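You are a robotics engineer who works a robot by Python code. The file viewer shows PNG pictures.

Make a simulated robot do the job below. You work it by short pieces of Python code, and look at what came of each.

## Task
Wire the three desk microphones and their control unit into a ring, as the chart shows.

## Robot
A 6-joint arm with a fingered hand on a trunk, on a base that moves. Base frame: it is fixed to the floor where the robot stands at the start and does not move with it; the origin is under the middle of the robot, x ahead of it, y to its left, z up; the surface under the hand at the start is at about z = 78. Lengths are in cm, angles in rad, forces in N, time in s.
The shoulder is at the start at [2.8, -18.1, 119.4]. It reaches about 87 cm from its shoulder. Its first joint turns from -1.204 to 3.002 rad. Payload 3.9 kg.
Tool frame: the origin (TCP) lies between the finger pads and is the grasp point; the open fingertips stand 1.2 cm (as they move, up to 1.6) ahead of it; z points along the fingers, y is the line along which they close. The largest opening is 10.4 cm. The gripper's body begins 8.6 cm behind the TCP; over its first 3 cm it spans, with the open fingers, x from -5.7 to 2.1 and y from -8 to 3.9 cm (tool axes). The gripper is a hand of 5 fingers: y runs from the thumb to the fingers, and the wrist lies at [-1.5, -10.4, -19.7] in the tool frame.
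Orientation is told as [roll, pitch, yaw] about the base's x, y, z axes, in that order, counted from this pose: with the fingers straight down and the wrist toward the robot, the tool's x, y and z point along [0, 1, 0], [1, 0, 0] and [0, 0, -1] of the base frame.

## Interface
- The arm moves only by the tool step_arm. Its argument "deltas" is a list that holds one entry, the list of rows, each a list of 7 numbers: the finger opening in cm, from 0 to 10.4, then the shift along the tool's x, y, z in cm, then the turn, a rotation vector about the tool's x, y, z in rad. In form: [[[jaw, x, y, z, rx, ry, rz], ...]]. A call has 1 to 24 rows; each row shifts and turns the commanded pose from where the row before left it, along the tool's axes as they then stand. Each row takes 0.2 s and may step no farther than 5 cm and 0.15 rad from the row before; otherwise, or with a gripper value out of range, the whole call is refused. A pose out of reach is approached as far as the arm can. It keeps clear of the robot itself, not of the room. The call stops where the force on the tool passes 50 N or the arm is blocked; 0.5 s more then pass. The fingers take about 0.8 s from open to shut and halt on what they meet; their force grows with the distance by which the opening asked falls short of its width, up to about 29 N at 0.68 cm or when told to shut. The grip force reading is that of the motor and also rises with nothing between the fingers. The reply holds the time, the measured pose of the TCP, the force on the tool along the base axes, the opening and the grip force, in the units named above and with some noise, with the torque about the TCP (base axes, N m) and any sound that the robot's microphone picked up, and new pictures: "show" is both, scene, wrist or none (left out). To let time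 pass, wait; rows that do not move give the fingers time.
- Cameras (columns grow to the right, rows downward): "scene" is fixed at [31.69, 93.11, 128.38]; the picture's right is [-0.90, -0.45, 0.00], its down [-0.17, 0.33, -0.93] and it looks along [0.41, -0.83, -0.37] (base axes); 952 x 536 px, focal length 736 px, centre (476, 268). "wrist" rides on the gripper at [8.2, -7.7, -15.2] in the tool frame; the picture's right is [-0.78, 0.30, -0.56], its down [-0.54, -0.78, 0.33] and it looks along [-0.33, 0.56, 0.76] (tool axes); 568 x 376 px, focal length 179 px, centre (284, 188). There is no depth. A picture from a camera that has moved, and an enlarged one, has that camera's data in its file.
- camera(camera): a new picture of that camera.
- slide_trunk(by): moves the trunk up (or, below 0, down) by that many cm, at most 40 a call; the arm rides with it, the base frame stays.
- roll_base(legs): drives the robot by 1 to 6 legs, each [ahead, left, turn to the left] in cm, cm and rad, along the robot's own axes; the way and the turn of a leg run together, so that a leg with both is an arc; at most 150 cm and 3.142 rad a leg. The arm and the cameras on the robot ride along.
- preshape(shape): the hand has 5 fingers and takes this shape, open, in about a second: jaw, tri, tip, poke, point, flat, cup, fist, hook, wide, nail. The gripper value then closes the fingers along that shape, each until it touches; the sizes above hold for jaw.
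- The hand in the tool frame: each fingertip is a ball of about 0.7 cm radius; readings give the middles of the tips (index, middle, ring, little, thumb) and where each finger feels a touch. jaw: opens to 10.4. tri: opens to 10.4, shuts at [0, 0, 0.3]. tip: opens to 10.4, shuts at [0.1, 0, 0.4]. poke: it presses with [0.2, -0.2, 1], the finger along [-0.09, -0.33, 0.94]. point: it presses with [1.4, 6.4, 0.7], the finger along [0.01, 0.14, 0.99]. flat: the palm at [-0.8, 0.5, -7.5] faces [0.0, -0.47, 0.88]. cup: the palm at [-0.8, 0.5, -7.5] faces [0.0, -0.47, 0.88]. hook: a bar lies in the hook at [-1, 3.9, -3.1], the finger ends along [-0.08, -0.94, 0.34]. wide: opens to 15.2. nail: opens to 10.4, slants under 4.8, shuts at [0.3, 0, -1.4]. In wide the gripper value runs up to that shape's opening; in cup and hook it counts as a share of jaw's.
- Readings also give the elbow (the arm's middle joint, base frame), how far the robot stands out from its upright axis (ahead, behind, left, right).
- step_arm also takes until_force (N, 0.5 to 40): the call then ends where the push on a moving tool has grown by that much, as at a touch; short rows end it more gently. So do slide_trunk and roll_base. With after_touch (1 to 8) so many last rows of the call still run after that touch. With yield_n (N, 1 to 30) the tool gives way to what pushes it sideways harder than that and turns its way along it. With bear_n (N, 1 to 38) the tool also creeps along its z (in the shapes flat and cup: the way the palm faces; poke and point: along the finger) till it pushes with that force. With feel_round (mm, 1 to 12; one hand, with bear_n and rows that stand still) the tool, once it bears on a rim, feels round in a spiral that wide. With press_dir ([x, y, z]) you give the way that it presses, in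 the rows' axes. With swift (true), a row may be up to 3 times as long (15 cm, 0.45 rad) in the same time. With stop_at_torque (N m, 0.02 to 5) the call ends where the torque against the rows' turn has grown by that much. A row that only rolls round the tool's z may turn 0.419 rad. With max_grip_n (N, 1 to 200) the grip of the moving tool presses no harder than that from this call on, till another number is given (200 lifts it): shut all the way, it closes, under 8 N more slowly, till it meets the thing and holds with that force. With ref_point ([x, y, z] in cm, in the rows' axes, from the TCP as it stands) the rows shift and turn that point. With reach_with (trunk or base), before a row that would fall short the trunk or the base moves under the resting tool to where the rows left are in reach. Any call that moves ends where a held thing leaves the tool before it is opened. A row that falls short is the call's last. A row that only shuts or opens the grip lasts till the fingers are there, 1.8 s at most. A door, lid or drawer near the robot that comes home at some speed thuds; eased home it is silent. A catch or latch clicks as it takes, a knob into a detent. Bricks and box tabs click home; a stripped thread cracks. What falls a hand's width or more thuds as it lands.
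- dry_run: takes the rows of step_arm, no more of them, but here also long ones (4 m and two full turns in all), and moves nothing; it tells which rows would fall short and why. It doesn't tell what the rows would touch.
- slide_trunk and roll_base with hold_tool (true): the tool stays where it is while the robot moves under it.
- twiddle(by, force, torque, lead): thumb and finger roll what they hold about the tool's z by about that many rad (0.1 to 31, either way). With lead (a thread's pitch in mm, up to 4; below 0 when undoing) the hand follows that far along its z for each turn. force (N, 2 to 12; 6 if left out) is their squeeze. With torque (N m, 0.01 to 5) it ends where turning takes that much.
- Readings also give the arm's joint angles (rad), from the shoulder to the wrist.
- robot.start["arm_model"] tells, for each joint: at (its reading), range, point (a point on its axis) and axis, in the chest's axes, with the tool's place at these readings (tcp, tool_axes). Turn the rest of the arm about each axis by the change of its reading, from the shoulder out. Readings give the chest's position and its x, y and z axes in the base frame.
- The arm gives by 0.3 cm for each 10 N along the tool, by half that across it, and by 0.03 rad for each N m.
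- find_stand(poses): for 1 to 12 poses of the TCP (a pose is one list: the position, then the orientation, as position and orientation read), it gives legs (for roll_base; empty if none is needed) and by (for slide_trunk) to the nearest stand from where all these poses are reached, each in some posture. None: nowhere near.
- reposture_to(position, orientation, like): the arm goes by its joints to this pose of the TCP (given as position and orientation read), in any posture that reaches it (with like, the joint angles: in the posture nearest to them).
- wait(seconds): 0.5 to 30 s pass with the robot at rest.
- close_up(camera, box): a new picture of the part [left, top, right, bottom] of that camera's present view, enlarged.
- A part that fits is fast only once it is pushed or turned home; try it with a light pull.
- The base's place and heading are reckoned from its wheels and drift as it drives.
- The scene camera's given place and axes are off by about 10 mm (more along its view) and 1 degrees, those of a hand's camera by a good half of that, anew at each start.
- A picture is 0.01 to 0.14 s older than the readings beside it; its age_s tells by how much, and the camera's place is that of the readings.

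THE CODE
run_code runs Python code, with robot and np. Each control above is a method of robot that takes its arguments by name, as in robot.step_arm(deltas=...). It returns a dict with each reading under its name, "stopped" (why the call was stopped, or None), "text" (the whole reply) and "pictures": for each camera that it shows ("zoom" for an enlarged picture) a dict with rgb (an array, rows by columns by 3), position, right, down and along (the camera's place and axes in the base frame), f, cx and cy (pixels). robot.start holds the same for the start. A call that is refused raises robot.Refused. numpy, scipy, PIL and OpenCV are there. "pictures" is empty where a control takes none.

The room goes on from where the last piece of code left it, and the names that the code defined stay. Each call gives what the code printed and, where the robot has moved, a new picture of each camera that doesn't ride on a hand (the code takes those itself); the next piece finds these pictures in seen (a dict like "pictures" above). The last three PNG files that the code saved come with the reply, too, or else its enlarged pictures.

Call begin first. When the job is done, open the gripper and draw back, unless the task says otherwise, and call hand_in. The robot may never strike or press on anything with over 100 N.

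Request:
begin()

```text
The code runs in /workdir/runs/start0.
clock: 0.0
position: [47.7, -32.31, 106.42]
orientation: [0.001, 0.003, -0.001]
contact_force: [0.1, 0.2, -0.1]
wrist_torque: [0.02, 0.02, 0.01]
gripper_width: 10.35
gripper_force: 0.0
shape: jaw
fingertips: [[0.63, 5.8, 0.26], [-1.05, 5.92, 0.42], [-2.76, 5.84, 0.02], [-4.34, 5.68, -1.94], [0.05, -5.94, 0.22]]
joint angles: [-0.148, 2.229, 0.0, 2.253, 1.253, -0.576, 1.166]
elbow: [10.07, -44.53, 138.78]
trunk travel left (down, up): [-30.0, 15.7]
robot x, y, heading: [-0.32, -0.09, -0.0]
stands out: [55.3, 28.4, 28.4, 52.8]
chest position: [-1.13, -0.42, 119.64]
chest axes: [[0.9977, 0.0002, -0.0671], [0.0, 1.0, 0.0034], [0.0671, -0.0034, 0.9977]]
at 0 s; pictures: scene
```

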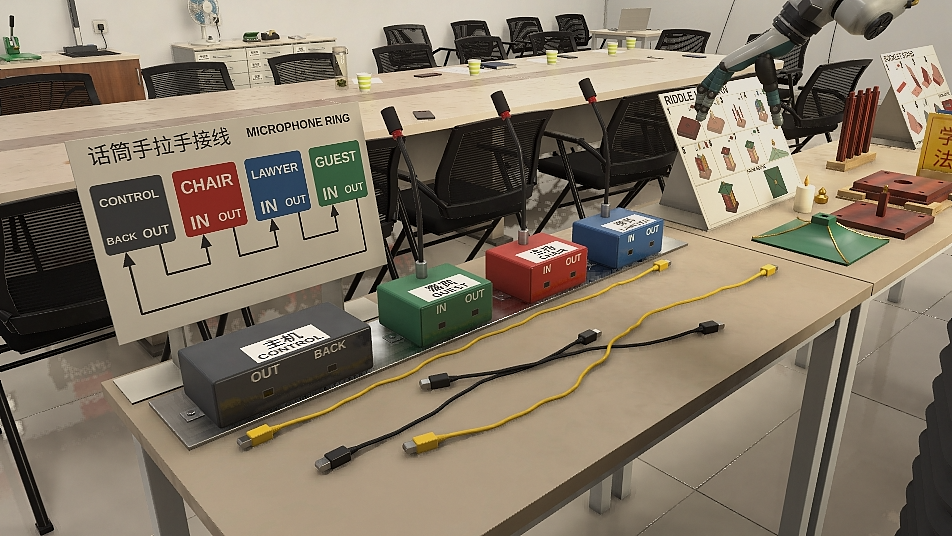

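```python
print(robot.start.keys())
print(robot.start['arm_model'])
from PIL import Image
def save(p,name): Image.fromarray(np.asarray(p['rgb']).astype(np.uint8)).save(name)
r=robot.close_up(camera='scene',box=[60,90,400,350]); save(r['pictures']['zoom'],'a.png'); print(r['text'])
r=robot.close_up(camera='scene',box=[170,290,450,490]); save(r['pictures']['zoom'],'b.png')
r=robot.camera(camera='wrist'); save(r['pictures']['wrist'],'c.png'); print({k:v for k,v in r['pictures']['wrist'].items() if k!='rgb'})
```

```text
dict_keys(['stopped', 'text', 'clock', 'position', 'orientation', 'contact_force', 'wrist_torque', 'gripper_width', 'gripper_force', 'shape', 'fingertips', 'joint angles', 'elbow', 'trunk travel left (down, up)', 'robot x, y, heading', 'stands out', 'chest position', 'chest axes', 'pictures', 'arm_model'])
{'at': [-0.14835, 2.22948, 0.0, 2.25339, 1.25367, -0.57509, 1.1664], 'range': [[-1.15192, 2.96706], [-0.40143, 2.56563], [0.0, 0.0], [0.03491, 2.51327], [-2.86234, 2.86234], [-2.00713, 2.00713], [-3.00197, 3.00197]], 'point': [[3.89, -10.75, 0.14], [3.89, -17.72, 0.16], [4.78, -25.55, 6.2], [9.82, -43.83, 19.85], [18.78, -40.84, 16.16], [37.72, -33.0, 9.62], [41.32, -33.03, 5.46]], 'axis': [[-0.0002, -1.0, 0.0034], [-0.9891, 0.0007, 0.147], [0.0, 0.0, 0.0], [0.1164, 0.6148, 0.7801], [0.7108, 0.497, -0.4978], [0.6954, -0.3902, 0.6034], [0.6539, -0.0045, -0.7565]], 'slides': [False, False, False, False, False, False, False], 'tcp': [49.47, -31.62, -9.37], 'tool_axes': [[0.0003, 1.0, -0.0058], [0.9978, 0.0001, 0.0669], [0.0669, -0.0058, -0.9977]]}
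2.06 times; it has an f, cx and cy of its own
{'position': array([ 39.94, -24.19, 121.68]), 'right': array([ 0.2958, -0.7771,  0.5555]), 'down': array([-0.7776, -0.5337, -0.3326]), 'along': array([ 0.5549, -0.3335, -0.7621]), 'f': 179.3, 'cx': 284.0, 'cy': 188.0, 'age_s': 0.038}
at 0 s; pictures: a.png, b.png, c.png
```

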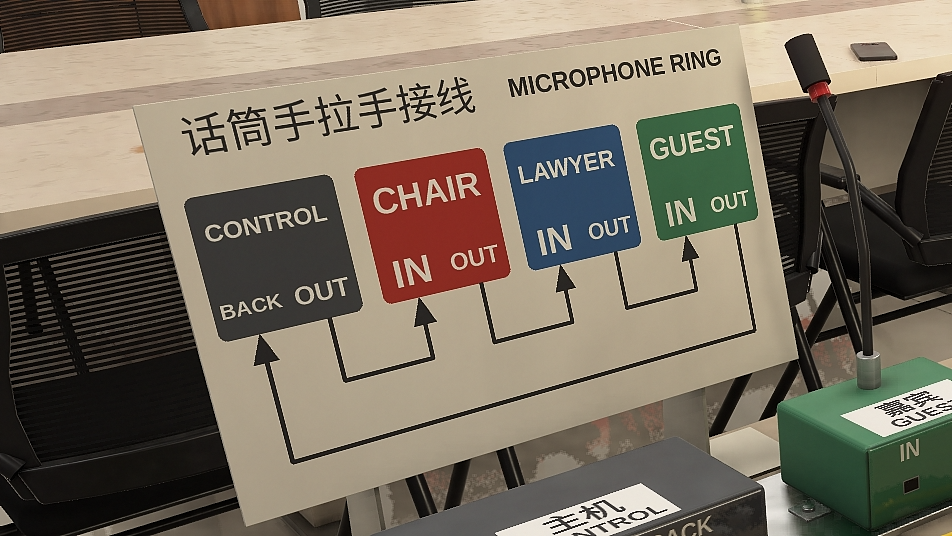

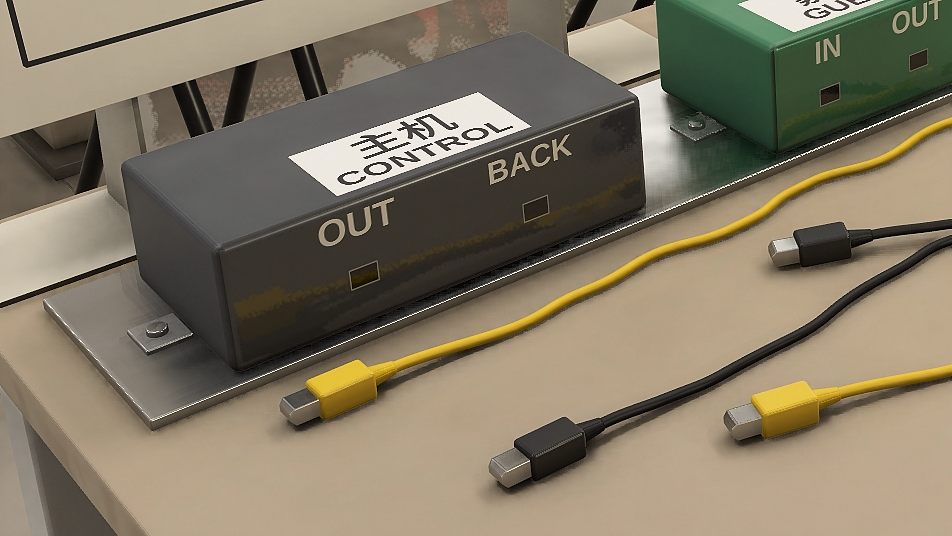

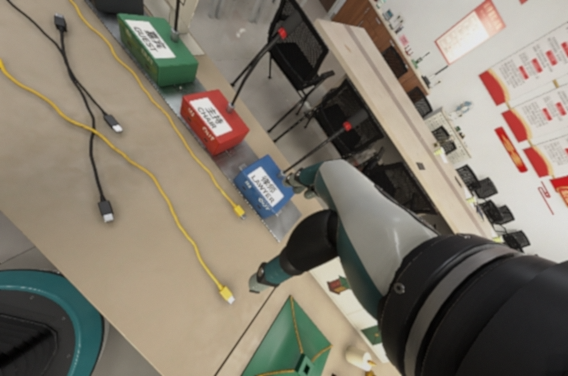

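```python
r=robot.close_up(camera='scene',box=[370,200,690,380]); save(r['pictures']['zoom'],'a.png'); print(r['text'])
r=robot.close_up(camera='scene',box=[560,240,800,375]); save(r['pictures']['zoom'],'b.png')
r=robot.close_up(camera='scene',box=[220,400,380,490]); save(r['pictures']['zoom'],'c.png')
S=robot.start['pictures']['scene']; print({k:v for k,v in S.items() if k!='rgb'})
def ray(p,u,v):
    d=np.array(p['along'])+np.array(p['right'])*(u-p['cx'])/p['f']+np.array(p['down'])*(v-p['cy'])/p['f']
    return np.array(p['position'],float),d/np.linalg.norm(d)
def onz(p,u,v,z):
    o,d=ray(p,u,v); return o+d*(z-o[2])/d[2]
def proj(p,X):
    d=np.array(X,float)-np.array(p['position']); z=d@np.array(p['along'])
    return np.array([p['cx']+p['f']*(d@np.array(p['right']))/z,p['cy']+p['f']*(d@np.array(p['down']))/z])
for n,(u,v) in dict(Y1a=(260,435),Y1b=(661,265),Y2a=(425,443),Y2b=(768,270),B1a=(338,457),B1b=(587,337),B2a=(438,381),B2b=(708,328),ctrlFL=(219,428),ctrlFR=(372,369),gFL=(422,348),gFR=(492,321),rFL=(530,304),rFR=(586,282),bFL=(617,269),bFR=(661,252),tabcorner=(872,284),tabL=(102,382),tabfront=(520,535)).items():
    print(n,onz(S,u,v,78.6).round(1))
```

```text
2.98 times; it has an f, cx and cy of its own
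{'position': array([ 31.69,  93.11, 128.38]), 'right': array([-0.8951, -0.446 ,  0.    ]), 'down': array([-0.1665,  0.3341, -0.9277]), 'along': array([ 0.4137, -0.8304, -0.3733]), 'f': 736.3, 'cx': 476.0, 'cy': 268.0, 'age_s': 0.04}
Y1a [86.1 39.9 78.6]
Y1b [ 57.2 -34.   78.6]
Y2a [68.3 32.7 78.6]
Y2b [ 39.4 -40.2  78.6]
B1a [75.6 39.3 78.6]
B1b [60.2 -0.6 78.6]
B2a [73.6 20.1 78.6]
B2b [ 44.8 -11.5  78.6]
ctrlFL [91.4 41.  78.6]
ctrlFR [83.1 21.3 78.6]
gFL [80.1 13.2 78.6]
gFR [74.9  0.8 78.6]
rFL [72.1 -7.6 78.6]
rFR [ 66.9 -20.3  78.6]
bFL [ 63.9 -28.5  78.6]
bFR [ 58.8 -40.8  78.6]
tabcorner [ 22.7 -41.4  78.6]
tabL [112.8  39.9  78.6]
tabfront [52.7 41.5 78.6]
at 0 s; pictures: a.png, b.png, c.png
```

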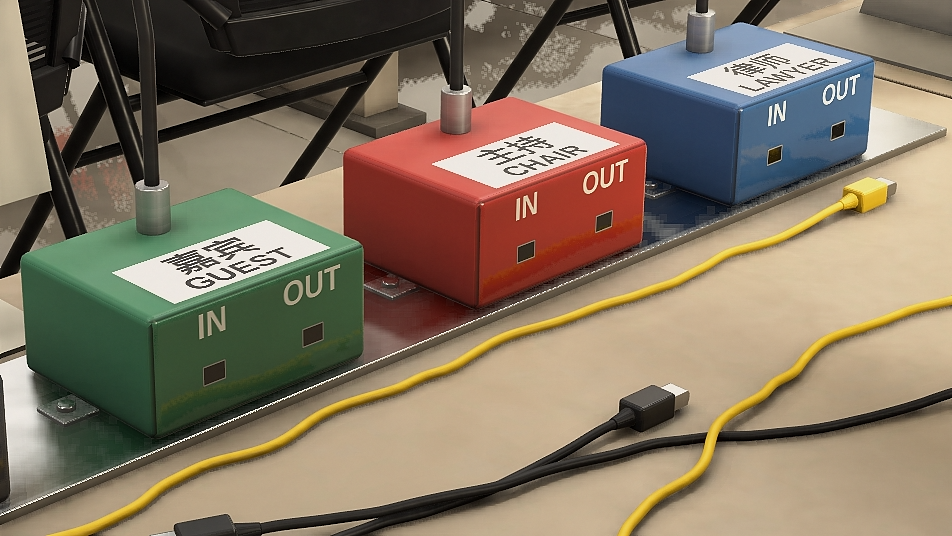

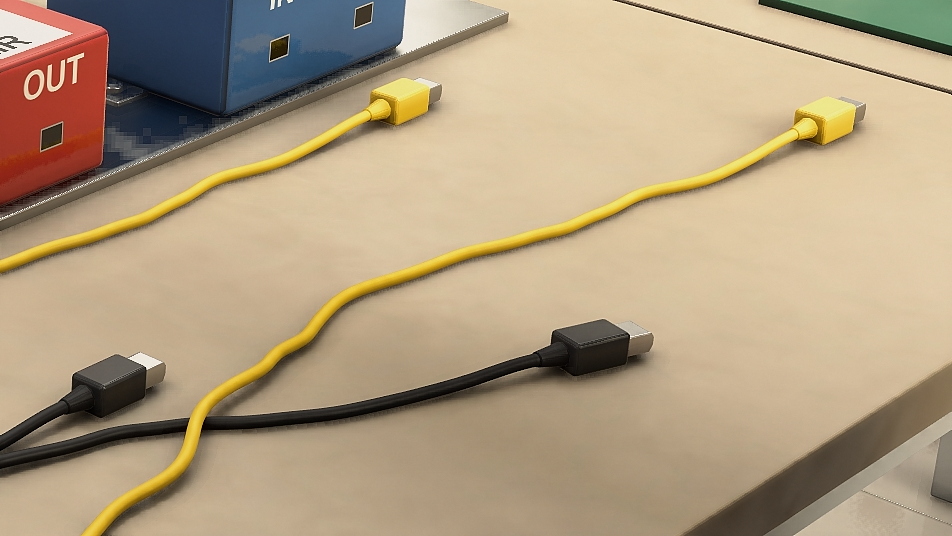

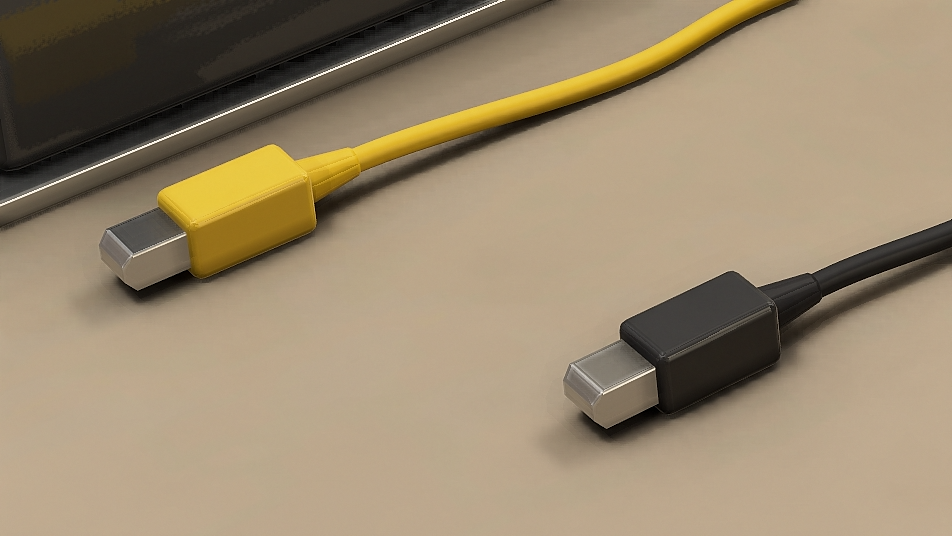

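```python
from scipy.spatial.transform import Rotation as Rot
R0=np.array([[0,1,0],[1,0,0],[0,0,-1.]]).T
def o2R(o): return Rot.from_euler('xyz',o).as_matrix()@R0
def R2o(R): return Rot.from_matrix(R@R0.T).as_euler('xyz')
ims=[]
for sh in ['tri','tip','nail']:
    r=robot.preshape(shape=sh); print(sh,r['fingertips'],r['gripper_width'])
    for w in [3.5,1.8]:
        r=robot.step_arm(deltas=[[[w,0,0,0,0,0,0]]*2]); print(sh,w,r['fingertips'],r['gripper_width'])
    z=robot.close_up(camera='scene',box=[660,0,900,180])['pictures']['zoom']
    w=robot.close_up(camera='wrist',box=[180,130,420,310])['pictures']['zoom']
    a=Image.fromarray(z['rgb']).resize((640,480)); b=Image.fromarray(w['rgb']).resize((640,480))
    im=Image.new('RGB',(1280,480)); im.paste(a,(0,0)); im.paste(b,(640,0)); im.save(sh+'.png')
print(r['text'])
```

```text
tri [[1.0, 5.84, 0.37], [-0.93, 5.87, 0.42], [-2.53, -0.79, -4.94], [-3.73, -0.79, -5.64], [0.05, -5.94, 0.22]] 10.18
tri 3.5 [[0.83, 2.31, 0.38], [-0.86, 2.52, 0.38], [-2.54, -0.77, -5.6], [-3.71, -0.83, -6.21], [-0.07, -2.52, 0.24]] 3.35
tri 1.8 [[1.02, 1.62, 0.39], [-1.01, 1.65, 0.37], [-2.55, -0.68, -5.43], [-3.62, -0.79, -6.22], [-0.03, -1.71, 0.29]] 1.67
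tip [[0.1, 5.82, 0.34], [-0.92, -0.31, -4.37], [-2.55, -0.68, -5.43], [-3.62, -0.79, -6.22], [-0.02, -5.76, 0.16]] 9.83
tip 3.5 [[0.07, 2.34, 0.4], [-0.94, -0.3, -4.7], [-2.55, -0.68, -5.43], [-3.67, -0.8, -6.16], [0.07, -2.55, 0.29]] 3.5
tip 1.8 [[0.15, 1.5, 0.4], [-0.92, -0.38, -4.65], [-2.55, -0.68, -5.43], [-3.62, -0.82, -6.2], [-0.03, -1.76, 0.26]] 1.69
nail [[0.01, 5.4, 0.31], [-0.92, -0.38, -4.65], [-2.55, -0.68, -5.43], [-3.62, -0.82, -6.2], [-0.06, -5.82, 0.27]] 9.97
nail 3.5 [[0.19, 2.39, -1.41], [-0.92, -0.38, -4.65], [-2.55, -0.68, -5.43], [-3.62, -0.82, -6.2], [0.15, -2.48, -1.55]] 3.54
nail 1.8 [[0.38, 1.17, -1.62], [-0.96, -0.38, -4.81], [-2.52, -0.73, -5.7], [-3.66, -0.74, -6.28], [0.28, -1.36, -1.67]] 1.56
clock: 13.0
position: [47.68, -32.22, 106.67]
orientation: [0.001, 0.003, -0.001]
contact_force: [1.0, 0.0, -0.2]
mean force: [-0.07, -0.09, -0.04]
wrist_torque: [0.01, 0.01, 0.01]
gripper_width: 1.56
gripper_force: 0.0
shape: nail
fingertips: [[0.38, 1.17, -1.62], [-0.96, -0.38, -4.81], [-2.52, -0.73, -5.7], [-3.66, -0.74, -6.28], [0.28, -1.36, -1.67]]
joint angles: [-0.145, 2.236, 0.0, 2.257, 1.262, -0.574, 1.166]
elbow: [10.13, -43.94, 138.61]
joints allow a turn about the tool's z of: [0.524, -0.175]
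trunk travel left (down, up): [-30.0, 15.7]
robot x, y, heading: [-0.32, -0.09, -0.0]
stands out: [53.3, 28.4, 28.4, 52.7]
chest position: [-1.14, -0.42, 119.64]
chest axes: [[0.9978, 0.0002, -0.067], [0.0, 1.0, 0.0034], [0.067, -0.0034, 0.9977]]
at 13 s; pictures: scene, tri.png, tip.png, nail.png
```

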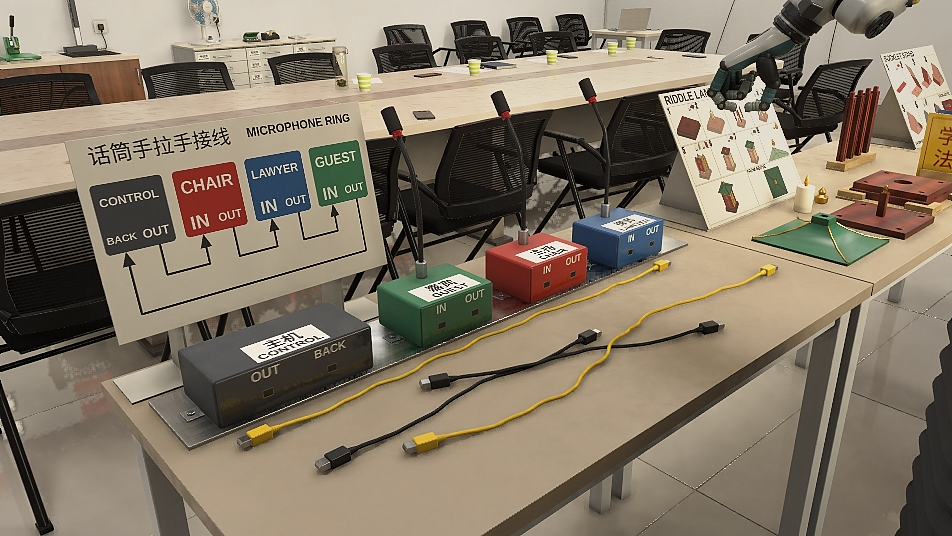

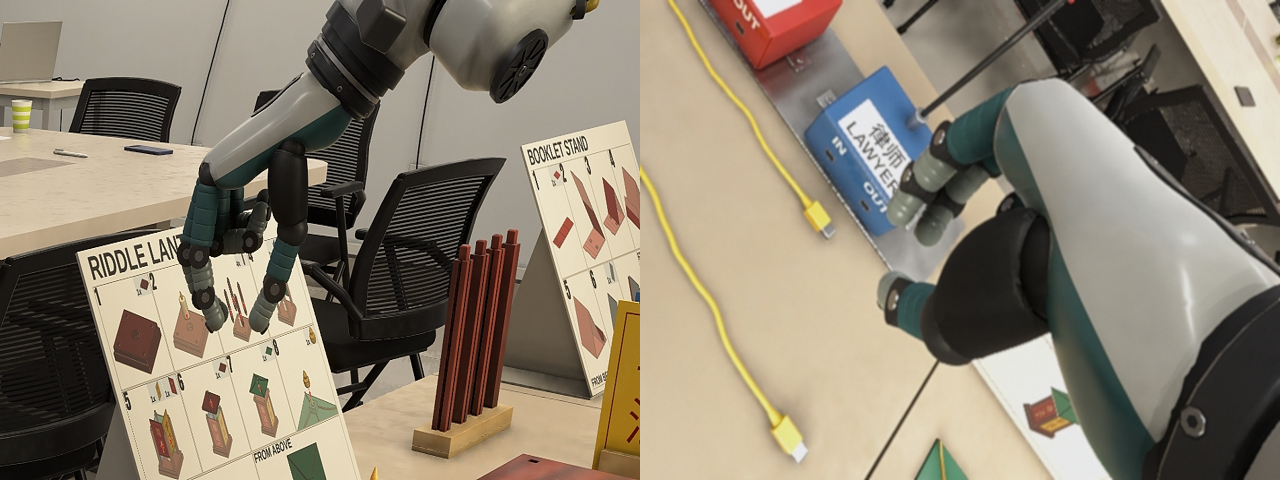

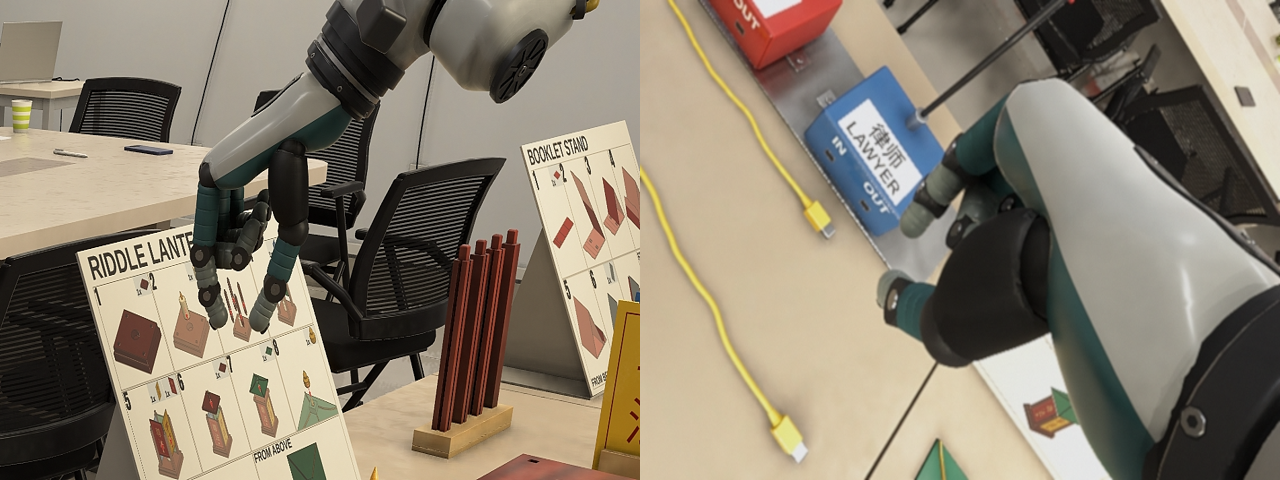

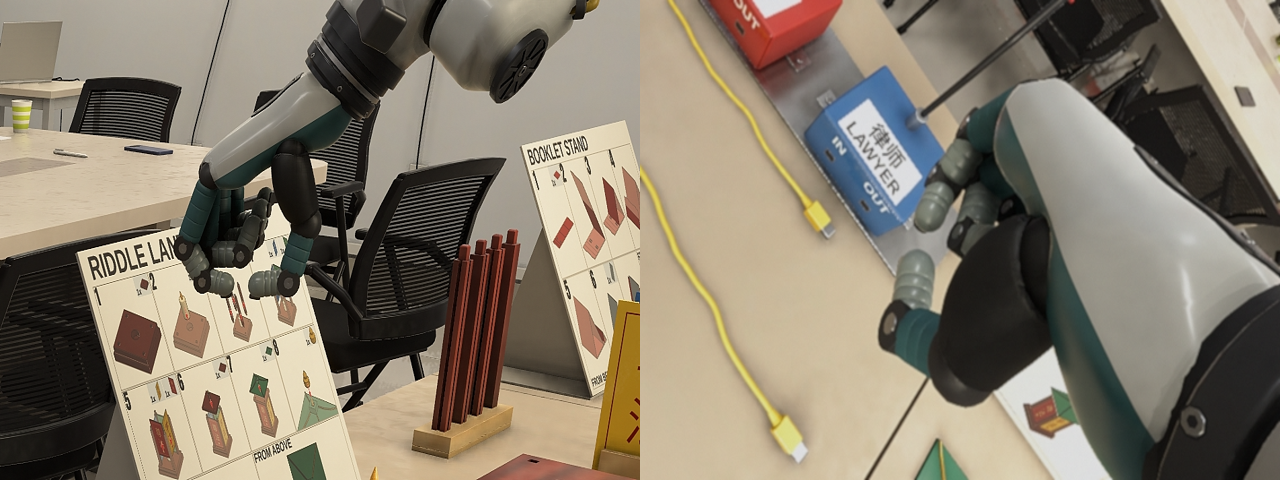

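```python
lib=r'''
import numpy as np, cv2, pickle
from PIL import Image, ImageDraw
from scipy.spatial.transform import Rotation as Rot
from scipy.optimize import least_squares
np.set_printoptions(precision=3,suppress=True,linewidth=160)
AM=robot.start['arm_model']
Q0=np.array(AM['at']); AX=np.array(AM['axis'],float); PT=np.array(AM['point'],float); RG=np.array(AM['range'])
for i in range(7):
    if np.linalg.norm(AX[i])>0: AX[i]/=np.linalg.norm(AX[i])
TA=np.array(AM['tool_axes']).T; u_,s_,v_=np.linalg.svd(TA); TA=u_@v_
def rv(v): return Rot.from_rotvec(v).as_matrix()
def fk(q,full=False):
    R=np.eye(3); t=np.zeros(3); pts=[]; axs=[]
    for i in range(7):
        pts.append(R@PT[i]+t); axs.append(R@AX[i])
        if i==2: continue
        Ri=cv2.Rodrigues(AX[i]*(q[i]-Q0[i]))[0]
        t=t+R@(PT[i]-Ri@PT[i]); R=R@Ri
    p=R@np.array(AM['tcp'])+t
    return (p,R@TA,np.array(pts),np.array(axs)) if full else (p,R@TA)
IDX=[0,1,3,4,5,6]
def ik(p,R,q0,it=40):
    q=np.array(q0,float)
    for k in range(it):
        pp,RR,pts,axs=fk(q,True)
        e=np.r_[(p-pp)/30,cv2.Rodrigues(R@RR.T)[0].ravel()]
        if np.linalg.norm(e)<1e-4: break
        J=np.array([np.r_[np.cross(axs[i],pp-pts[i])/30,axs[i]] for i in IDX]).T
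        dq=J.T@np.linalg.solve(J@J.T+1e-4*np.eye(6),e)
        m=np.abs(dq).max()
        if m>0.4: dq*=0.4/m
        q[IDX]+=dq; q=np.clip(q,RG[:,0],RG[:,1])
    return q,np.linalg.norm(e)
def chest(r): return np.array(r['chest position']),np.array(r['chest axes']).T
def Rz(a): return rv([0,0,a])
def Ry(a): return rv([0,a,0])
def Rx(a): return rv([a,0,0])
'''
open('lib.py','w').write(lib); exec(lib)
last=r
cp,cR=chest(r)
p,R=fk(r['joint angles']); print(cp+cR@p, R2o(cR@R))
TH=np.radians(-21.7)
A=np.array([np.cos(TH),np.sin(TH),0]); B=np.array([-np.sin(TH),np.cos(TH),0]); Z=np.array([0,0,1.])
def toolR(xdir_yaw,tilt=0,roll=0):
    # tool x horizontal dir at yaw; tilt>0: hand leans back (away from +x); roll about plug axis
    x=np.array([np.cos(xdir_yaw),np.sin(xdir_yaw),0]); z=np.array([0,0,-1.]); y=np.cross(z,x)
    return np.array([x,y,z]).T@Rx(roll)@Ry(tilt)
print(toolR(0,0.3))
for nm,yaw in [('A',TH),('left',TH+np.pi/2),('right',TH-np.pi/2),('B',TH+np.pi)]:
  for tilt in [0,0.4]:
    R=toolR(yaw,tilt); P=A*66+B*(-5)+Z*81
    print(nm,tilt,robot.find_stand(poses=[list(P)+list(R2o(R))])['text'])
```

```text
[ 47.484 -31.848 106.969] [-0.002  0.003  0.001]
[[ 0.955  0.     0.296]
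 [ 0.    -1.     0.   ]
 [ 0.296  0.    -0.955]]
A 0 legs: [[7.5, 7.5, 0.0], [0.0, 0.0, 0.262]]
by: 0.0
A 0.4 legs: []
by: -10.0
left 0 legs: []
by: 0.0
left 0.4 legs: []
by: 0.0
right 0 legs: [[15.0, 0.0, 0.0]]
by: -20.0
right 0.4 legs: [[7.5, 0.0, 0.0], [0.0, 0.0, 0.262]]
by: -20.0
B 0 legs: [[7.5, -7.5, 0.0]]
by: 0.0
B 0.4 legs: [[15.0, 0.0, 0.0]]
by: -10.0
at 13 s; pictures: scene
```

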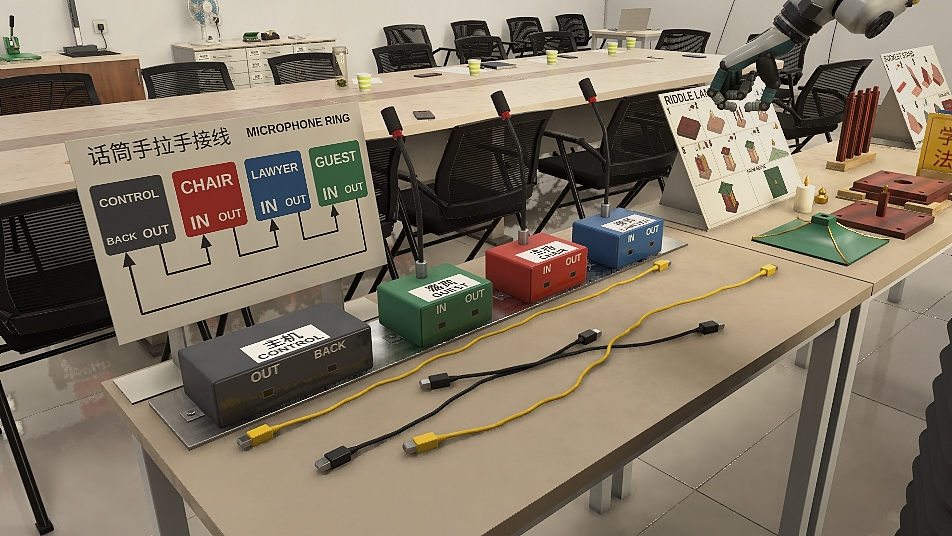

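```python
import time
lib2=r'''
ST={'r':None,'jaw':3.5}
def upd(r):
    if 'position' in r: ST['r']=r
    if r.get('stopped'): print('STOPPED:',r['stopped'])
    return r
def pose():
    r=ST['r']; return np.array(r['position'],float),o2R(r['orientation'])
def mkrows(p0,R0_,p1,R1,jaw,sl=2.5,sa=0.1,n=None):
    d=p1-p0; w=Rot.from_matrix(R0_.T@R1).as_rotvec()
    if n is None: n=max(1,int(np.ceil(max(np.linalg.norm(d)/sl,np.linalg.norm(w)/sa))))
    rows=[]; R=R0_.copy()
    for i in range(n):
        rows.append([float(jaw)]+[float(x) for x in R.T@d/n]+[float(x) for x in w/n]); R=R@rv(w/n)
    return rows
def move(p1=None,R1=None,jaw=None,sl=2.5,sa=0.1,settle=0,**kw):
    p0,R0_=pose()
    p1=p0 if p1 is None else np.array(p1,float); R1=R0_ if R1 is None else R1
    if jaw is not None: ST['jaw']=jaw
    rows=mkrows(p0,R0_,p1,R1,ST['jaw'],sl,sa)+[[ST['jaw'],0,0,0,0,0,0]]*settle
    for i in range(0,len(rows),24):
        r=upd(robot.step_arm(deltas=[rows[i:i+24]],**kw))
        if r['stopped']: break
    p,R=pose(); e=np.linalg.norm(p-p1); ea=np.linalg.norm(Rot.from_matrix(R.T@R1).as_rotvec())
    if (e>0.5 or ea>0.04) and not r['stopped']: print('SHORT',e,ea,r['text'])
    return r
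def dry(p1,R1,p0=None):
    p0,R0_=pose()
    rows=mkrows(p0,R0_,np.array(p1,float),R1,ST['jaw'],5,0.15)
    if len(rows)>24: rows=mkrows(p0,R0_,np.array(p1,float),R1,ST['jaw'],n=24)
    return robot.dry_run(deltas=[rows])['text']
def brief(r=None):
    r=r or ST['r']
    print({k:r[k] for k in ['position','orientation','contact_force','mean force','wrist_torque','gripper_width','gripper_force','joint angles'] if k in r})
def zoom(cam,c,w):
    W,H=(952,536) if cam=='scene' else (568,376)
    h=w*H/W; x=min(max(c[0]-w/2,0),W-w); y=min(max(c[1]-h/2,0),H-h)
    return robot.close_up(camera=cam,box=[int(round(x)),int(round(y)),int(round(x+w)),int(round(y+h))])['pictures']['zoom']
'''
open('lib2.py','w').write(lib2); exec(lib2)
r=upd(robot.preshape(shape='tri'))
r=move(jaw=3.5)
r=upd(robot.slide_trunk(by=-10)); print(r['text'])
```

```text
clock: 17.6
position: [47.58, -32.16, 96.82]
orientation: [0.0, 0.001, -0.001]
contact_force: [0.3, 0.6, -0.5]
wrist_torque: [0.03, -0.03, -0.04]
gripper_width: 3.25
gripper_force: 0.1
shape: tri
fingertips: [[0.9, 2.42, 0.38], [-0.8, 2.45, 0.4], [-2.43, -0.73, -5.57], [-3.59, -0.85, -6.23], [-0.01, -2.52, 0.3]]
joint angles: [0.11, 2.061, 0.0, 2.349, 1.274, -0.777, 1.087]
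elbow: [9.4, -47.38, 123.98]
trunk travel left (down, up): [-20.0, 25.7]
robot x, y, heading: [-0.32, -0.09, -0.0]
stands out: [53.6, 28.4, 28.4, 55.8]
chest position: [1.73, -0.31, 109.25]
chest axes: [[0.9847, 0.0005, -0.1743], [0.0, 1.0, 0.0033], [0.1743, -0.0032, 0.9847]]
at 18 s; pictures: scene
```

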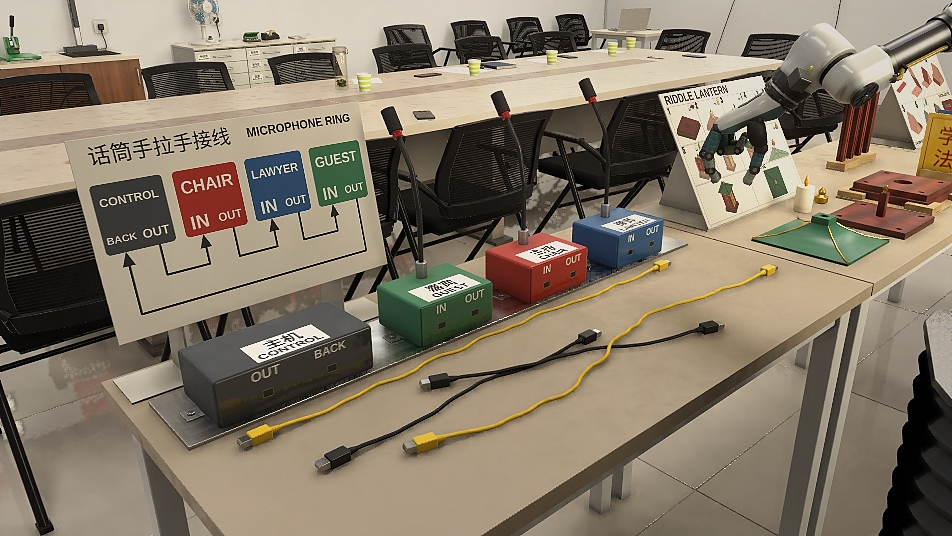

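```python
def chestT(a,b,h,tr):
    # in table frame (x=A,y=B); tr trunk offset (0..-20)
    pitch=0.067+0.0108*(-tr); pos=np.array([-0.8+0.287*(-tr),-0.25,119.64+1.04*tr])
    return np.array([a,b,0])+Rz(h)@pos, Rz(h)@Ry(pitch)
rng=np.random.default_rng(0)
def allik(P,R,c,n=14):
    p=c[1].T@(P-c[0]); Rr=c[1].T@R; sols=[]
    for k in range(n):
        q0=rng.uniform(RG[:,0],RG[:,1]) if k else np.array(ST['r']['joint angles'])
        q,e=ik(p,Rr,q0)
        if e<2e-3 and not any(np.abs(q-s).max()<0.05 for s in sols): sols.append(q)
    return sols
t0=time.time()
for h in [-0.4,0,0.4,0.8]:
  for tilt in [0,0.4]:
    c=chestT(2,0,h,-12); out=[]
    for b in range(-50,41,10):
        s=allik(np.array([67,b,81.]),toolR(0,tilt),c,6)
        out.append(len(s))
    print(h,tilt,out)
print(time.time()-t0)
c=chestT(2,0,0.4,-12)
for nm,P,yaw,tilt in [('A',[67,-15,81],0,0.4),('A',[67,-15,81],0,0.2),('left',[55,-15,79],np.pi/2,0.2),('right',[55,-15,79],-np.pi/2,0.2),('right',[50,-25,79],-np.pi/2,0.),('right',[64,-15,79],-np.pi/2,0.)]:
    for q in allik(np.array(P,float),toolR(yaw,tilt),c,25):
        _,_,pts,_=fk(q,True); print(nm,P,tilt,q,'elbow',(c[0]+c[1]@pts[3]).round(0),'wrist',(c[0]+c[1]@pts[5]).round(0))
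```

```text
-0.4 0 [0, 0, 0, 0, 0, 0, 0, 0, 0, 0]
-0.4 0.4 [2, 1, 1, 0, 0, 0, 0, 0, 0, 0]
0 0 [2, 1, 1, 0, 0, 0, 0, 0, 0, 0]
0 0.4 [1, 1, 1, 1, 0, 0, 0, 0, 0, 0]
0.4 0 [1, 2, 1, 0, 0, 0, 0, 0, 0, 0]
0.4 0.4 [0, 2, 1, 0, 1, 0, 1, 0, 0, 0]
0.8 0 [0, 0, 0, 0, 2, 1, 0, 0, 0, 0]
0.8 0.4 [0, 0, 0, 0, 1, 2, 0, 0, 1, 0]
13.441532611846924
A [67, -15, 81] 0.4 [ 0.731  0.112  0.     1.651 -0.702 -1.971  1.699] elbow [ 34. -10.  80.] wrist [58. -5. 99.]
right [50, -25, 79] 0.0 [-0.524  2.36   0.     1.803  2.575 -1.264 -2.72 ] elbow [ 40. -29. 122.] wrist [ 60. -23.  99.]
right [50, -25, 79] 0.0 [-0.554  2.095  0.     1.526 -0.801  1.463  0.258] elbow [ 39. -35. 117.] wrist [ 60. -24.  99.]
at 18 s; pictures: none, as the robot has not moved
```

```python
lib3=r'''
def skew(a): return np.array([[0,-a[2],a[1]],[a[2],0,-a[0]],[-a[1],a[0],0]])
KK=[skew(a) for a in AX]
def fkb(Q):
    N=len(Q); R=np.tile(np.eye(3),(N,1,1)); t=np.zeros((N,3)); pts=[];axs=[]
    for i in range(7):
        pts.append(R@PT[i]+t); axs.append(R@AX[i])
        if i==2: continue
        th=(Q[:,i]-Q0[i])[:,None,None]; Ri=np.eye(3)+np.sin(th)*KK[i]+(1-np.cos(th))*(KK[i]@KK[i])
        t=t+np.einsum('nij,nj->ni',R,PT[i]-Ri@PT[i]); R=R@Ri
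    return R@np.array(AM['tcp'])+t,R@TA,np.stack(pts,1),np.stack(axs,1)
def ikb(P,RR,Q,it=50,clip=False):
    Q=Q.copy()
    for k in range(it):
        p,R,pts,axs=fkb(Q)
        e=np.c_[(P-p)/30,Rot.from_matrix(RR@R.transpose(0,2,1)).as_rotvec()]
        J=np.concatenate([np.cross(axs[:,IDX],p[:,None]-pts[:,IDX])/30,axs[:,IDX]],2).transpose(0,2,1)
        dq=np.einsum('nji,nj->ni',J,np.linalg.solve(J@J.transpose(0,2,1)+3e-4*np.eye(6),e[...,None])[...,0])
        m=np.abs(dq).max(1,keepdims=True); dq*=np.minimum(1,0.35/(m+1e-9))
        Q[:,IDX]+=dq
    Q=(Q+np.pi)%(2*np.pi)-np.pi
    return Q,np.linalg.norm(e,axis=1)
def margin(q): return np.min(np.minimum(q-RG[:,0],RG[:,1]-q)[...,IDX],axis=-1)
SEEDS=np.array([[q1,q2,0,1.6,q5,q6,q7] for q1,q2 in [(0,2.1),(0.6,1.3),(0.8,0.4)] for q5,q6,q7 in [(1.3,-0.8,1),(-1.3,0.8,-1),(2,-1,-2),(-1,1,2),(0,1,0),(0,-1,0)]])
def allik(P,R,c,lim=-0.02):
    p=c[1].T@(np.array(P,float)-c[0]); Rr=c[1].T@R
    Q,e=ikb(p[None],Rr[None],SEEDS,35); sols=[]
    for q,ee in zip(Q,e):
        if ee<3e-3 and margin(q)>lim and not any(np.abs(q-s).max()<0.05 for s in sols): sols.append(q)
    return sols
'''
open('lib3.py','w').write(lib3); exec(lib3)
t0=time.time()
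for h in [-0.4,0,0.4,0.8]:
  for tilt in [0,0.35]:
    c=chestT(3,0,h,-12); print('h',h,'tilt',tilt)
    for b in range(-50,21,14):
        s=allik(np.array([67,b,81.]),toolR(0,tilt),c,-0.3)
        print('  ',b,[ (list(q[IDX].round(1)),round(margin(q),2)) for q in s if q[1]>1.0])
print(time.time()-t0)
```

```text
h -0.4 tilt 0
   -50 []
   -36 []
   -22 []
   -8 []
   6 []
   20 []
h -0.4 tilt 0.35
   -50 []
   -36 []
   -22 []
   -8 []
   6 []
   20 []
h 0 tilt 0
   -50 [([np.float64(-1.0), np.float64(2.8), np.float64(1.1), np.float64(2.1), np.float64(-0.9), np.float64(1.9)], np.float64(-0.23)), ([np.float64(-1.0), np.float64(2.7), np.float64(0.7), np.float64(-0.9), np.float64(1.0), np.float64(-1.6)], np.float64(-0.1))]
   -36 []
   -22 []
   -8 []
   6 []
   20 []
h 0 tilt 0.35
   -50 [([np.float64(-0.8), np.float64(2.6), np.float64(1.5), np.float64(1.3), np.float64(-0.7), np.float64(2.7)], np.float64(-0.02)), ([np.float64(-0.9), np.float64(2.6), np.float64(1.1), np.float64(-1.3), np.float64(0.7), np.float64(-1.1)], np.float64(-0.03))]
   -36 []
   -22 []
   -8 []
   6 []
   20 []
h 0.4 tilt 0
   -50 [([np.float64(-0.5), np.float64(1.9), np.float64(1.4), np.float64(1.3), np.float64(-1.2), np.float64(2.1)], np.float64(0.64)), ([np.float64(-0.6), np.float64(2.0), np.float64(1.0), np.float64(-1.5), np.float64(1.1), np.float64(-1.5)], np.float64(0.56)), ([np.float64(0.6), np.float64(1.2), np.float64(1.1), np.float64(-2.7), np.float64(1.7), np.float64(-1.8)], np.float64(0.16)), ([np.float64(0.6), np.float64(1.0), np.float64(1.3), np.float64(0.3), np.float64(-1.8), np.float64(1.5)], np.float64(0.17))]
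   -36 [([np.float64(-0.5), np.float64(2.2), np.float64(1.7), np.float64(1.5), np.float64(-1.2), np.float64(2.5)], np.float64(0.33)), ([np.float64(-0.6), np.float64(2.3), np.float64(1.3), np.float64(-1.4), np.float64(1.2), np.float64(-1.1)], np.float64(0.32)), ([np.float64(0.7), np.float64(1.0), np.float64(1.4), np.float64(-2.9), np.float64(2.1), np.float64(-1.6)], np.float64(-0.07))]
   -22 [([np.float64(-0.7), np.float64(2.7), np.float64(1.8), np.float64(1.9), np.float64(-1.0), np.float64(2.6)], np.float64(-0.15)), ([np.float64(-0.7), np.float64(2.6), np.float64(1.3), np.float64(-1.1), np.float64(1.1), np.float64(-0.9)], np.float64(-0.03))]
   -8 []
   6 []
   20 []
h 0.4 tilt 0.35
   -50 []
   -36 [([np.float64(-0.3), np.float64(1.8), np.float64(2.0), np.float64(0.9), np.float64(-1.4), np.float64(2.8)], np.float64(0.21)), ([np.float64(-0.4), np.float64(2.1), np.float64(1.6), np.float64(-1.9), np.float64(1.1), np.float64(-0.6)], np.float64(0.48)), ([np.float64(0.4), np.float64(1.3), np.float64(1.7), np.float64(-2.6), np.float64(1.8), np.float64(-1.1)], np.float64(0.25))]
   -22 [([np.float64(-0.6), np.float64(2.5), np.float64(2.0), np.float64(1.3), np.float64(-1.0), np.float64(-3.0)], np.float64(-0.04)), ([np.float64(-0.6), np.float64(2.6), np.float64(1.6), np.float64(-1.5), np.float64(1.0), np.float64(-0.4)], np.float64(-0.03))]
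   -8 []
   6 []
   20 []
h 0.8 tilt 0
   -50 []
   -36 []
   -22 []
   -8 [([np.float64(-0.4), np.float64(2.2), np.float64(1.9), np.float64(1.7), np.float64(-1.4), np.float64(2.9)], np.float64(0.11)), ([np.float64(-0.5), np.float64(2.2), np.float64(1.5), np.float64(-1.4), np.float64(1.4), np.float64(-0.7)], np.float64(0.35))]
   6 [([np.float64(-0.7), np.float64(2.8), np.float64(1.6), np.float64(2.4), np.float64(-1.1), np.float64(2.7)], np.float64(-0.28)), ([np.float64(-0.8), np.float64(2.6), np.float64(1.3), np.float64(-0.9), np.float64(1.3), np.float64(-0.7)], np.float64(-0.08))]
   20 []
h 0.8 tilt 0.35
   -50 []
   -36 []
   -22 []
   -8 [([np.float64(-0.4), np.float64(2.0), np.float64(2.2), np.float64(1.3), np.float64(-1.5), np.float64(-3.0)], np.float64(0.05)), ([np.float64(-0.4), np.float64(2.2), np.float64(1.8), np.float64(-1.7), np.float64(1.3), np.float64(-0.2)], np.float64(0.38)), ([np.float64(0.4), np.float64(1.2), np.float64(1.9), np.float64(-2.6), np.float64(2.2), np.float64(-0.7)], np.float64(-0.22))]
   6 [([np.float64(-0.7), np.float64(2.9), np.float64(1.9), np.float64(1.9), np.float64(-1.0), np.float64(-3.0)], np.float64(-0.29)), ([np.float64(-0.7), np.float64(2.7), np.float64(1.5), np.float64(-1.2), np.float64(1.1), np.float64(-0.2)], np.float64(-0.16))]
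   20 []
1.5353994369506836
at 18 s; pictures: none, as the robot has not moved
```

```python
def quality(Q,e,c):
    p,R,pts,axs=fkb(Q)
    J=np.concatenate([np.cross(axs[:,IDX],p[:,None]-pts[:,IDX])/30,axs[:,IDX]],2)
    sv=np.linalg.svd(J,compute_uv=False)[:,-1]
    return np.where(e<3e-3,np.minimum(margin(Q),sv*3),-1)
def search(poses,seed,As=(4,),hs=np.arange(-0.2,1.41,0.2),trs=(0,-6,-12,-18),bs=None,top=4):
    bm=np.mean([P[1] for P,R in poses])
    bs=np.arange(bm-30,bm+61,5) if bs is None else bs
    C=[(a,b,h,t) for a in As for b in bs for h in hs for t in trs]
    cs=[chestT(*x) for x in C]; cp=np.array([c[0] for c in cs]); cR=np.array([c[1] for c in cs])
    Q=np.tile(seed,(len(C),1)).astype(float); worst=np.full(len(C),9.); Qs=[]
    for P,R in poses:
        p=np.einsum('nji,nj->ni',cR,np.array(P,float)-cp); Rr=cR.transpose(0,2,1)@R
        Q,e=ikb(p,Rr,Q,22); worst=np.minimum(worst,quality(Q,e,None)); Qs.append(Q)
    for i in np.argsort(-worst)[:top]:
        print(np.round(C[i],2),round(worst[i],2),' | '.join(str(q[i][IDX].round(1)) for q in (Qs[0],Qs[-1])))
P2=np.array([-0.4,2.1,0,1.6,-1.5,1.2,-0.6]); P1=np.array([-0.3,2.1,0,2,1.3,-1,2.3])
ins=lambda b:[([56,b,86],toolR(0)),([68,b,81],toolR(0))]
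pick=lambda a,b,y:[([a,b,79],toolR(y)),([a,b,90],toolR(y)),([a,b,90],toolR(y/2))]
t0=time.time()
for nm,ps in [('Y1b',pick(65.7,-10.4,-np.pi/2)+ins(-12.5)),('B1b',pick(56,21.7,-np.pi/2)+ins(32)),('B1a',pick(55.7,64.5,np.pi/2)+ins(56.5)),('ins',ins(0))]:
    print(nm,'P2'); search(ps[::-1],P2)
    print(nm,'P1'); search(ps[::-1],P1,top=2)
print(time.time()-t0)
save(zoom('scene',(510,370),130),'a.png')
```

```text
Y1b P2
[  4.    -6.24   0.8  -12.  ] 0.25 [-0.5  2.3  1.5 -1.3  1.4 -0.6] | [-0.8  2.1  1.1 -0.4  1.5  0.3]
[  4.   -21.24   1.2   -6.  ] 0.22 [-0.7  2.   1.3 -1.3  1.4 -0.5] | [-0.9  1.9  1.  -0.4  1.4  0.4]
[  4.   -16.24   1.   -12.  ] 0.21 [-0.5  2.2  1.4 -1.3  1.5 -0.6] | [-0.7  2.   1.1 -0.5  1.5  0.4]
[  4.   -21.24   1.   -12.  ] 0.19 [-0.7  2.4  1.3 -1.1  1.4 -0.6] | [-0.8  2.2  1.1 -0.3  1.5  0.4]
Y1b P1
[  4.   -26.24   1.2  -12.  ] -0.0 [-0.5  2.2  1.7  1.9 -1.5  3. ] | [-0.6  2.1  1.2  2.9 -1.4 -2.5]
[  4.   -16.24   1.   -12.  ] -0.01 [-0.5  2.3  1.9  1.9 -1.4  3. ] | [-0.7  2.3  1.3  2.9 -1.4 -2.6]
B1b P2
[ 4.   60.82  0.4  -6.  ] 0.07 [-1.   2.5  1.2 -1.2  1.  -1. ] | [-1.   2.1  0.9 -0.6  1.5 -0.2]
[  4.    60.82   0.4  -12.  ] 0.05 [-0.7  2.4  1.3 -1.3  1.2 -1. ] | [-0.6  2.   1.1 -0.9  1.7 -0.1]
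[ 4.   45.82  0.6  -6.  ] 0.04 [-0.9  2.5  1.3 -1.1  1.1 -0.8] | [-0.8  1.9  1.3 -0.8  1.4  0.2]
[  4.    55.82   0.4  -12.  ] 0.01 [-0.7  2.6  1.3 -1.2  1.1 -0.9] | [-0.6  2.   1.2 -0.8  1.6 -0. ]
B1b P1
[  4.    75.82   0.2  -18.  ] 0.03 [-0.5  2.5  1.6  1.7 -1.1  2.2] | [-0.9  2.3  0.8  2.6 -1.8  2.8]
[  4.    60.82   0.4  -12.  ] -0.02 [-0.6  2.5  1.8  1.7 -1.1  2.6] | [-0.6  2.1  1.4  2.4 -1.5 -3. ]
B1a P2
[  4.   31.3   1.4 -12. ] 0.17 [-0.6  2.1  1.1 -1.1  1.6 -0.6] | [-0.4  2.2  1.9 -1.9  1.1 -0.9]
[ 4.  31.3  1.4 -6. ] 0.12 [-1.   2.2  1.  -0.9  1.4 -0.6] | [-0.8  2.4  1.8 -1.8  0.8 -0.7]
[  4.   41.3   1.2 -18. ] 0.08 [-0.2  2.1  1.4 -1.3  1.7 -0.5] | [-0.   2.1  2.2 -1.9  1.3 -1.1]
[  4.   41.3   1.2 -12. ] 0.05 [-0.6  2.2  1.3 -1.2  1.5 -0.5] | [-0.4  2.4  2.1 -2.   1.  -0.8]
B1a P1
[  4.   31.3   1.4 -12. ] 0.03 [-0.6  2.2  1.5  2.1 -1.5  2.9] | [-0.4  1.9  2.3  0.9 -1.4  2.4]
[  4.   31.3   1.4 -18. ] -0.0 [-0.2  2.1  1.6  2.  -1.7  3. ] | [ 0.1  1.5  2.4  0.9 -1.9  2.1]
ins P2
[ 4.  0.  1. -6.] 0.39 [-0.8  2.2  1.4 -1.3  1.3 -0.6] | [-0.4  2.   1.9 -1.5  1.6 -0.2]
[  4.  -10.    1.2  -6. ] 0.38 [-0.8  2.1  1.3 -1.2  1.4 -0.5] | [-0.4  1.9  1.8 -1.4  1.6 -0.1]
[  4.  -15.    1.2 -12. ] 0.35 [-0.6  2.2  1.3 -1.2  1.5 -0.5] | [-0.3  2.1  1.8 -1.2  1.7 -0.2]
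[  4.  -5.   1. -12.] 0.33 [-0.6  2.2  1.4 -1.2  1.4 -0.6] | [-0.2  2.2  1.9 -1.3  1.6 -0.2]
ins P1
[  4.   50.    0.2 -12. ] 0.14 [-0.8  2.4  1.3  1.8 -0.9  2.1] | [-0.   1.7  1.9  1.1 -1.7  2.2]
[  4.   30.    0.4 -12. ] 0.14 [-0.6  2.4  1.8  1.7 -1.1  2.6] | [-0.   1.8  2.3  1.3 -1.9  2.7]
3.5854694843292236
at 18 s; pictures: a.png
```

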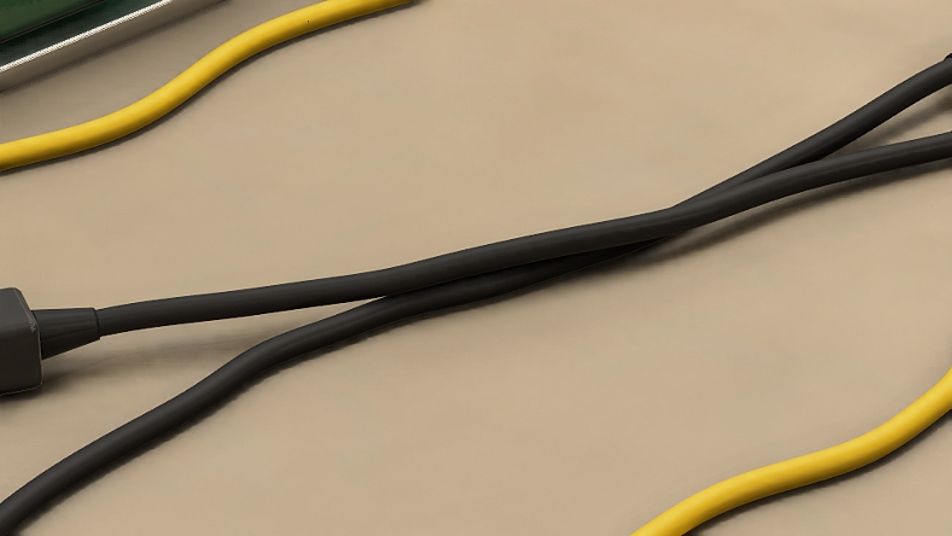

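```python
T2W=Rz(TH)
def W(a,b,z): return T2W@np.array([a,b,z],float)
def TT(p): return T2W.T@np.array(p,float)
r=move(pose()[0]+[0,0,6])
r=upd(robot.roll_base(legs=[[1.8,-7,0],[0,0,0.47]])); print(r['text']); print(TT(r['position']))
```

```text
clock: 21.2
position: [58.9, -14.21, 102.77]
orientation: [0.0, 0.002, 0.469]
contact_force: [-0.3, -0.3, -0.8]
wrist_torque: [-0.01, 0.0, 0.0]
gripper_width: 3.27
gripper_force: 0.0
shape: tri
fingertips: [[0.9, 2.42, 0.38], [-0.8, 2.45, 0.4], [-2.43, -0.73, -5.57], [-3.59, -0.85, -6.23], [-0.01, -2.52, 0.3]]
joint angles: [0.202, 2.3, 0.0, 2.286, 1.62, -0.656, 0.932]
elbow: [28.15, -41.54, 130.84]
trunk travel left (down, up): [-19.9, 25.8]
robot x, y, heading: [1.77, -6.42, 0.467]
stands out: [53.7, 29.0, 28.4, 51.2]
chest position: [3.62, -6.35, 109.29]
chest axes: [[0.8792, 0.4436, -0.1742], [-0.4499, 0.8931, 0.0034], [0.1571, 0.0754, 0.9847]]
[ 59.98    8.575 102.77 ]
at 21 s; pictures: scene
```

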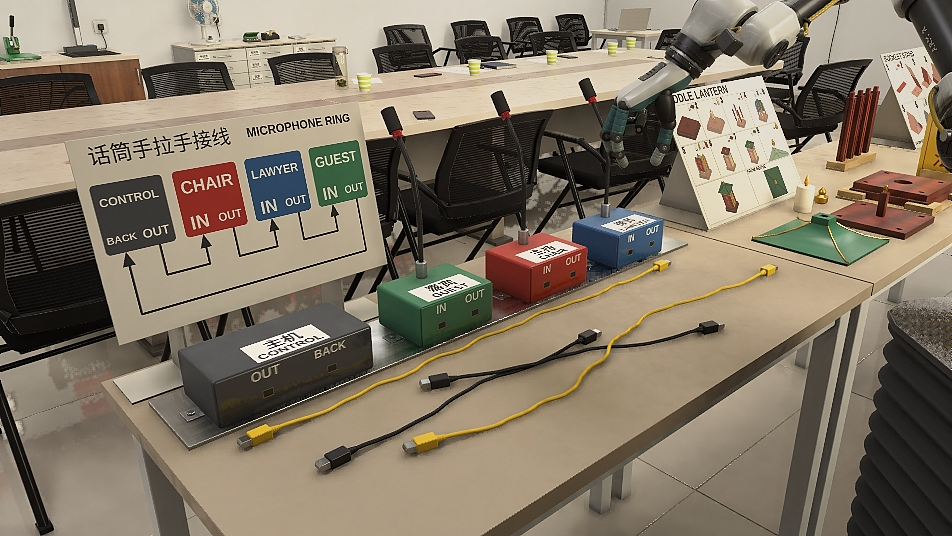

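```python
def tR(yaw,tilt=0,roll=0): return toolR(TH+yaw,tilt,roll)
c=chest(ST['r']); q0=np.array(ST['r']['joint angles'])
for P,y in [((52,-5,100),0.7),((55,-5,100),0.9),((52,-10,98),0.3)]:
  for q in allik(W(*P),tR(y),c):
    if q[1]<1.2: continue
    Q=q0+np.linspace(0,1,21)[:,None]*(q-q0); p,R,pts,_=fkb(Q); pw=(c[0]+p@c[1].T)@T2W; ww=(c[0]+pts[:,5]@c[1].T)@T2W
    print(P,y,q.round(2),round(margin(q),2),'tcp range',pw.min(0).round(0),pw.max(0).round(0),'wrist',ww.min(0).round(0),ww.max(0).round(0))
# goosenecks by triangulation with the first wrist picture
def tri(obs):
    M=np.zeros((3,3)); v=np.zeros(3)
    for p,u,vv in obs:
        o,d=ray(p,u,vv); Pm=np.eye(3)-np.outer(d,d); M+=Pm; v+=Pm@o
    X=np.linalg.solve(M,v); return X
W0={'position': np.array([ 39.94, -24.19, 121.68]), 'right': np.array([ 0.2958, -0.7771,  0.5555]), 'down': np.array([-0.7776, -0.5337, -0.3326]), 'along': np.array([ 0.5549, -0.3335, -0.7621]), 'f': 179.3, 'cx': 284.0, 'cy': 188.0}
for n,a,b in [('red mic head',(505,115),(282,33)),('blue mic head',(592,100),(347,126)),('red base',(523,237),(231,107)),('blue base',(605,210),(281,174)),('green base',(421,270),(176,37)),('Y1b',(661,265),(239,211)),('Y2b',(768,270),(227,293)),('B2b',(708,328),(105,208)),('B1b',(587,337),(111,121))]:
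    print(n,TT(tri([(S,*a),(W0,*b)])))
```

```text
(52, -5, 100) 0.7 [ 0.15  2.5   0.    2.18 -1.29  1.46 -0.86] 0.06 tcp range [42. -5. 99.] [ 61.  22. 114.] wrist [ 44.   0. 120.] [ 54.   4. 126.]
(55, -5, 100) 0.9 [ 0.19  2.37  0.    2.15 -1.45  1.47 -1.05] 0.19 tcp range [43. -5. 99.] [ 61.  22. 115.] wrist [ 45.   0. 120.] [ 54.   3. 126.]
(52, -10, 98) 0.3 [ 0.17  2.19  0.    2.14 -1.36  1.81 -0.53] 0.2 tcp range [ 41. -10.  97.] [ 61.  21. 114.] wrist [ 47.  -0. 118.] [ 54.   2. 126.]
red mic head [ 83.581  12.263 105.69 ]
blue mic head [ 82.924  -9.387 105.937]
red base [78.93  12.209 85.846]
blue base [78.172 -9.222 86.301]
green base [79.559 33.865 85.196]
Y1b [ 65.545 -10.064  78.796]
Y2b [ 51.454 -21.786  78.928]
B2b [46.384  5.555 78.423]
B1b [56.767 21.055 78.215]
at 21 s; pictures: none, as the robot has not moved
```

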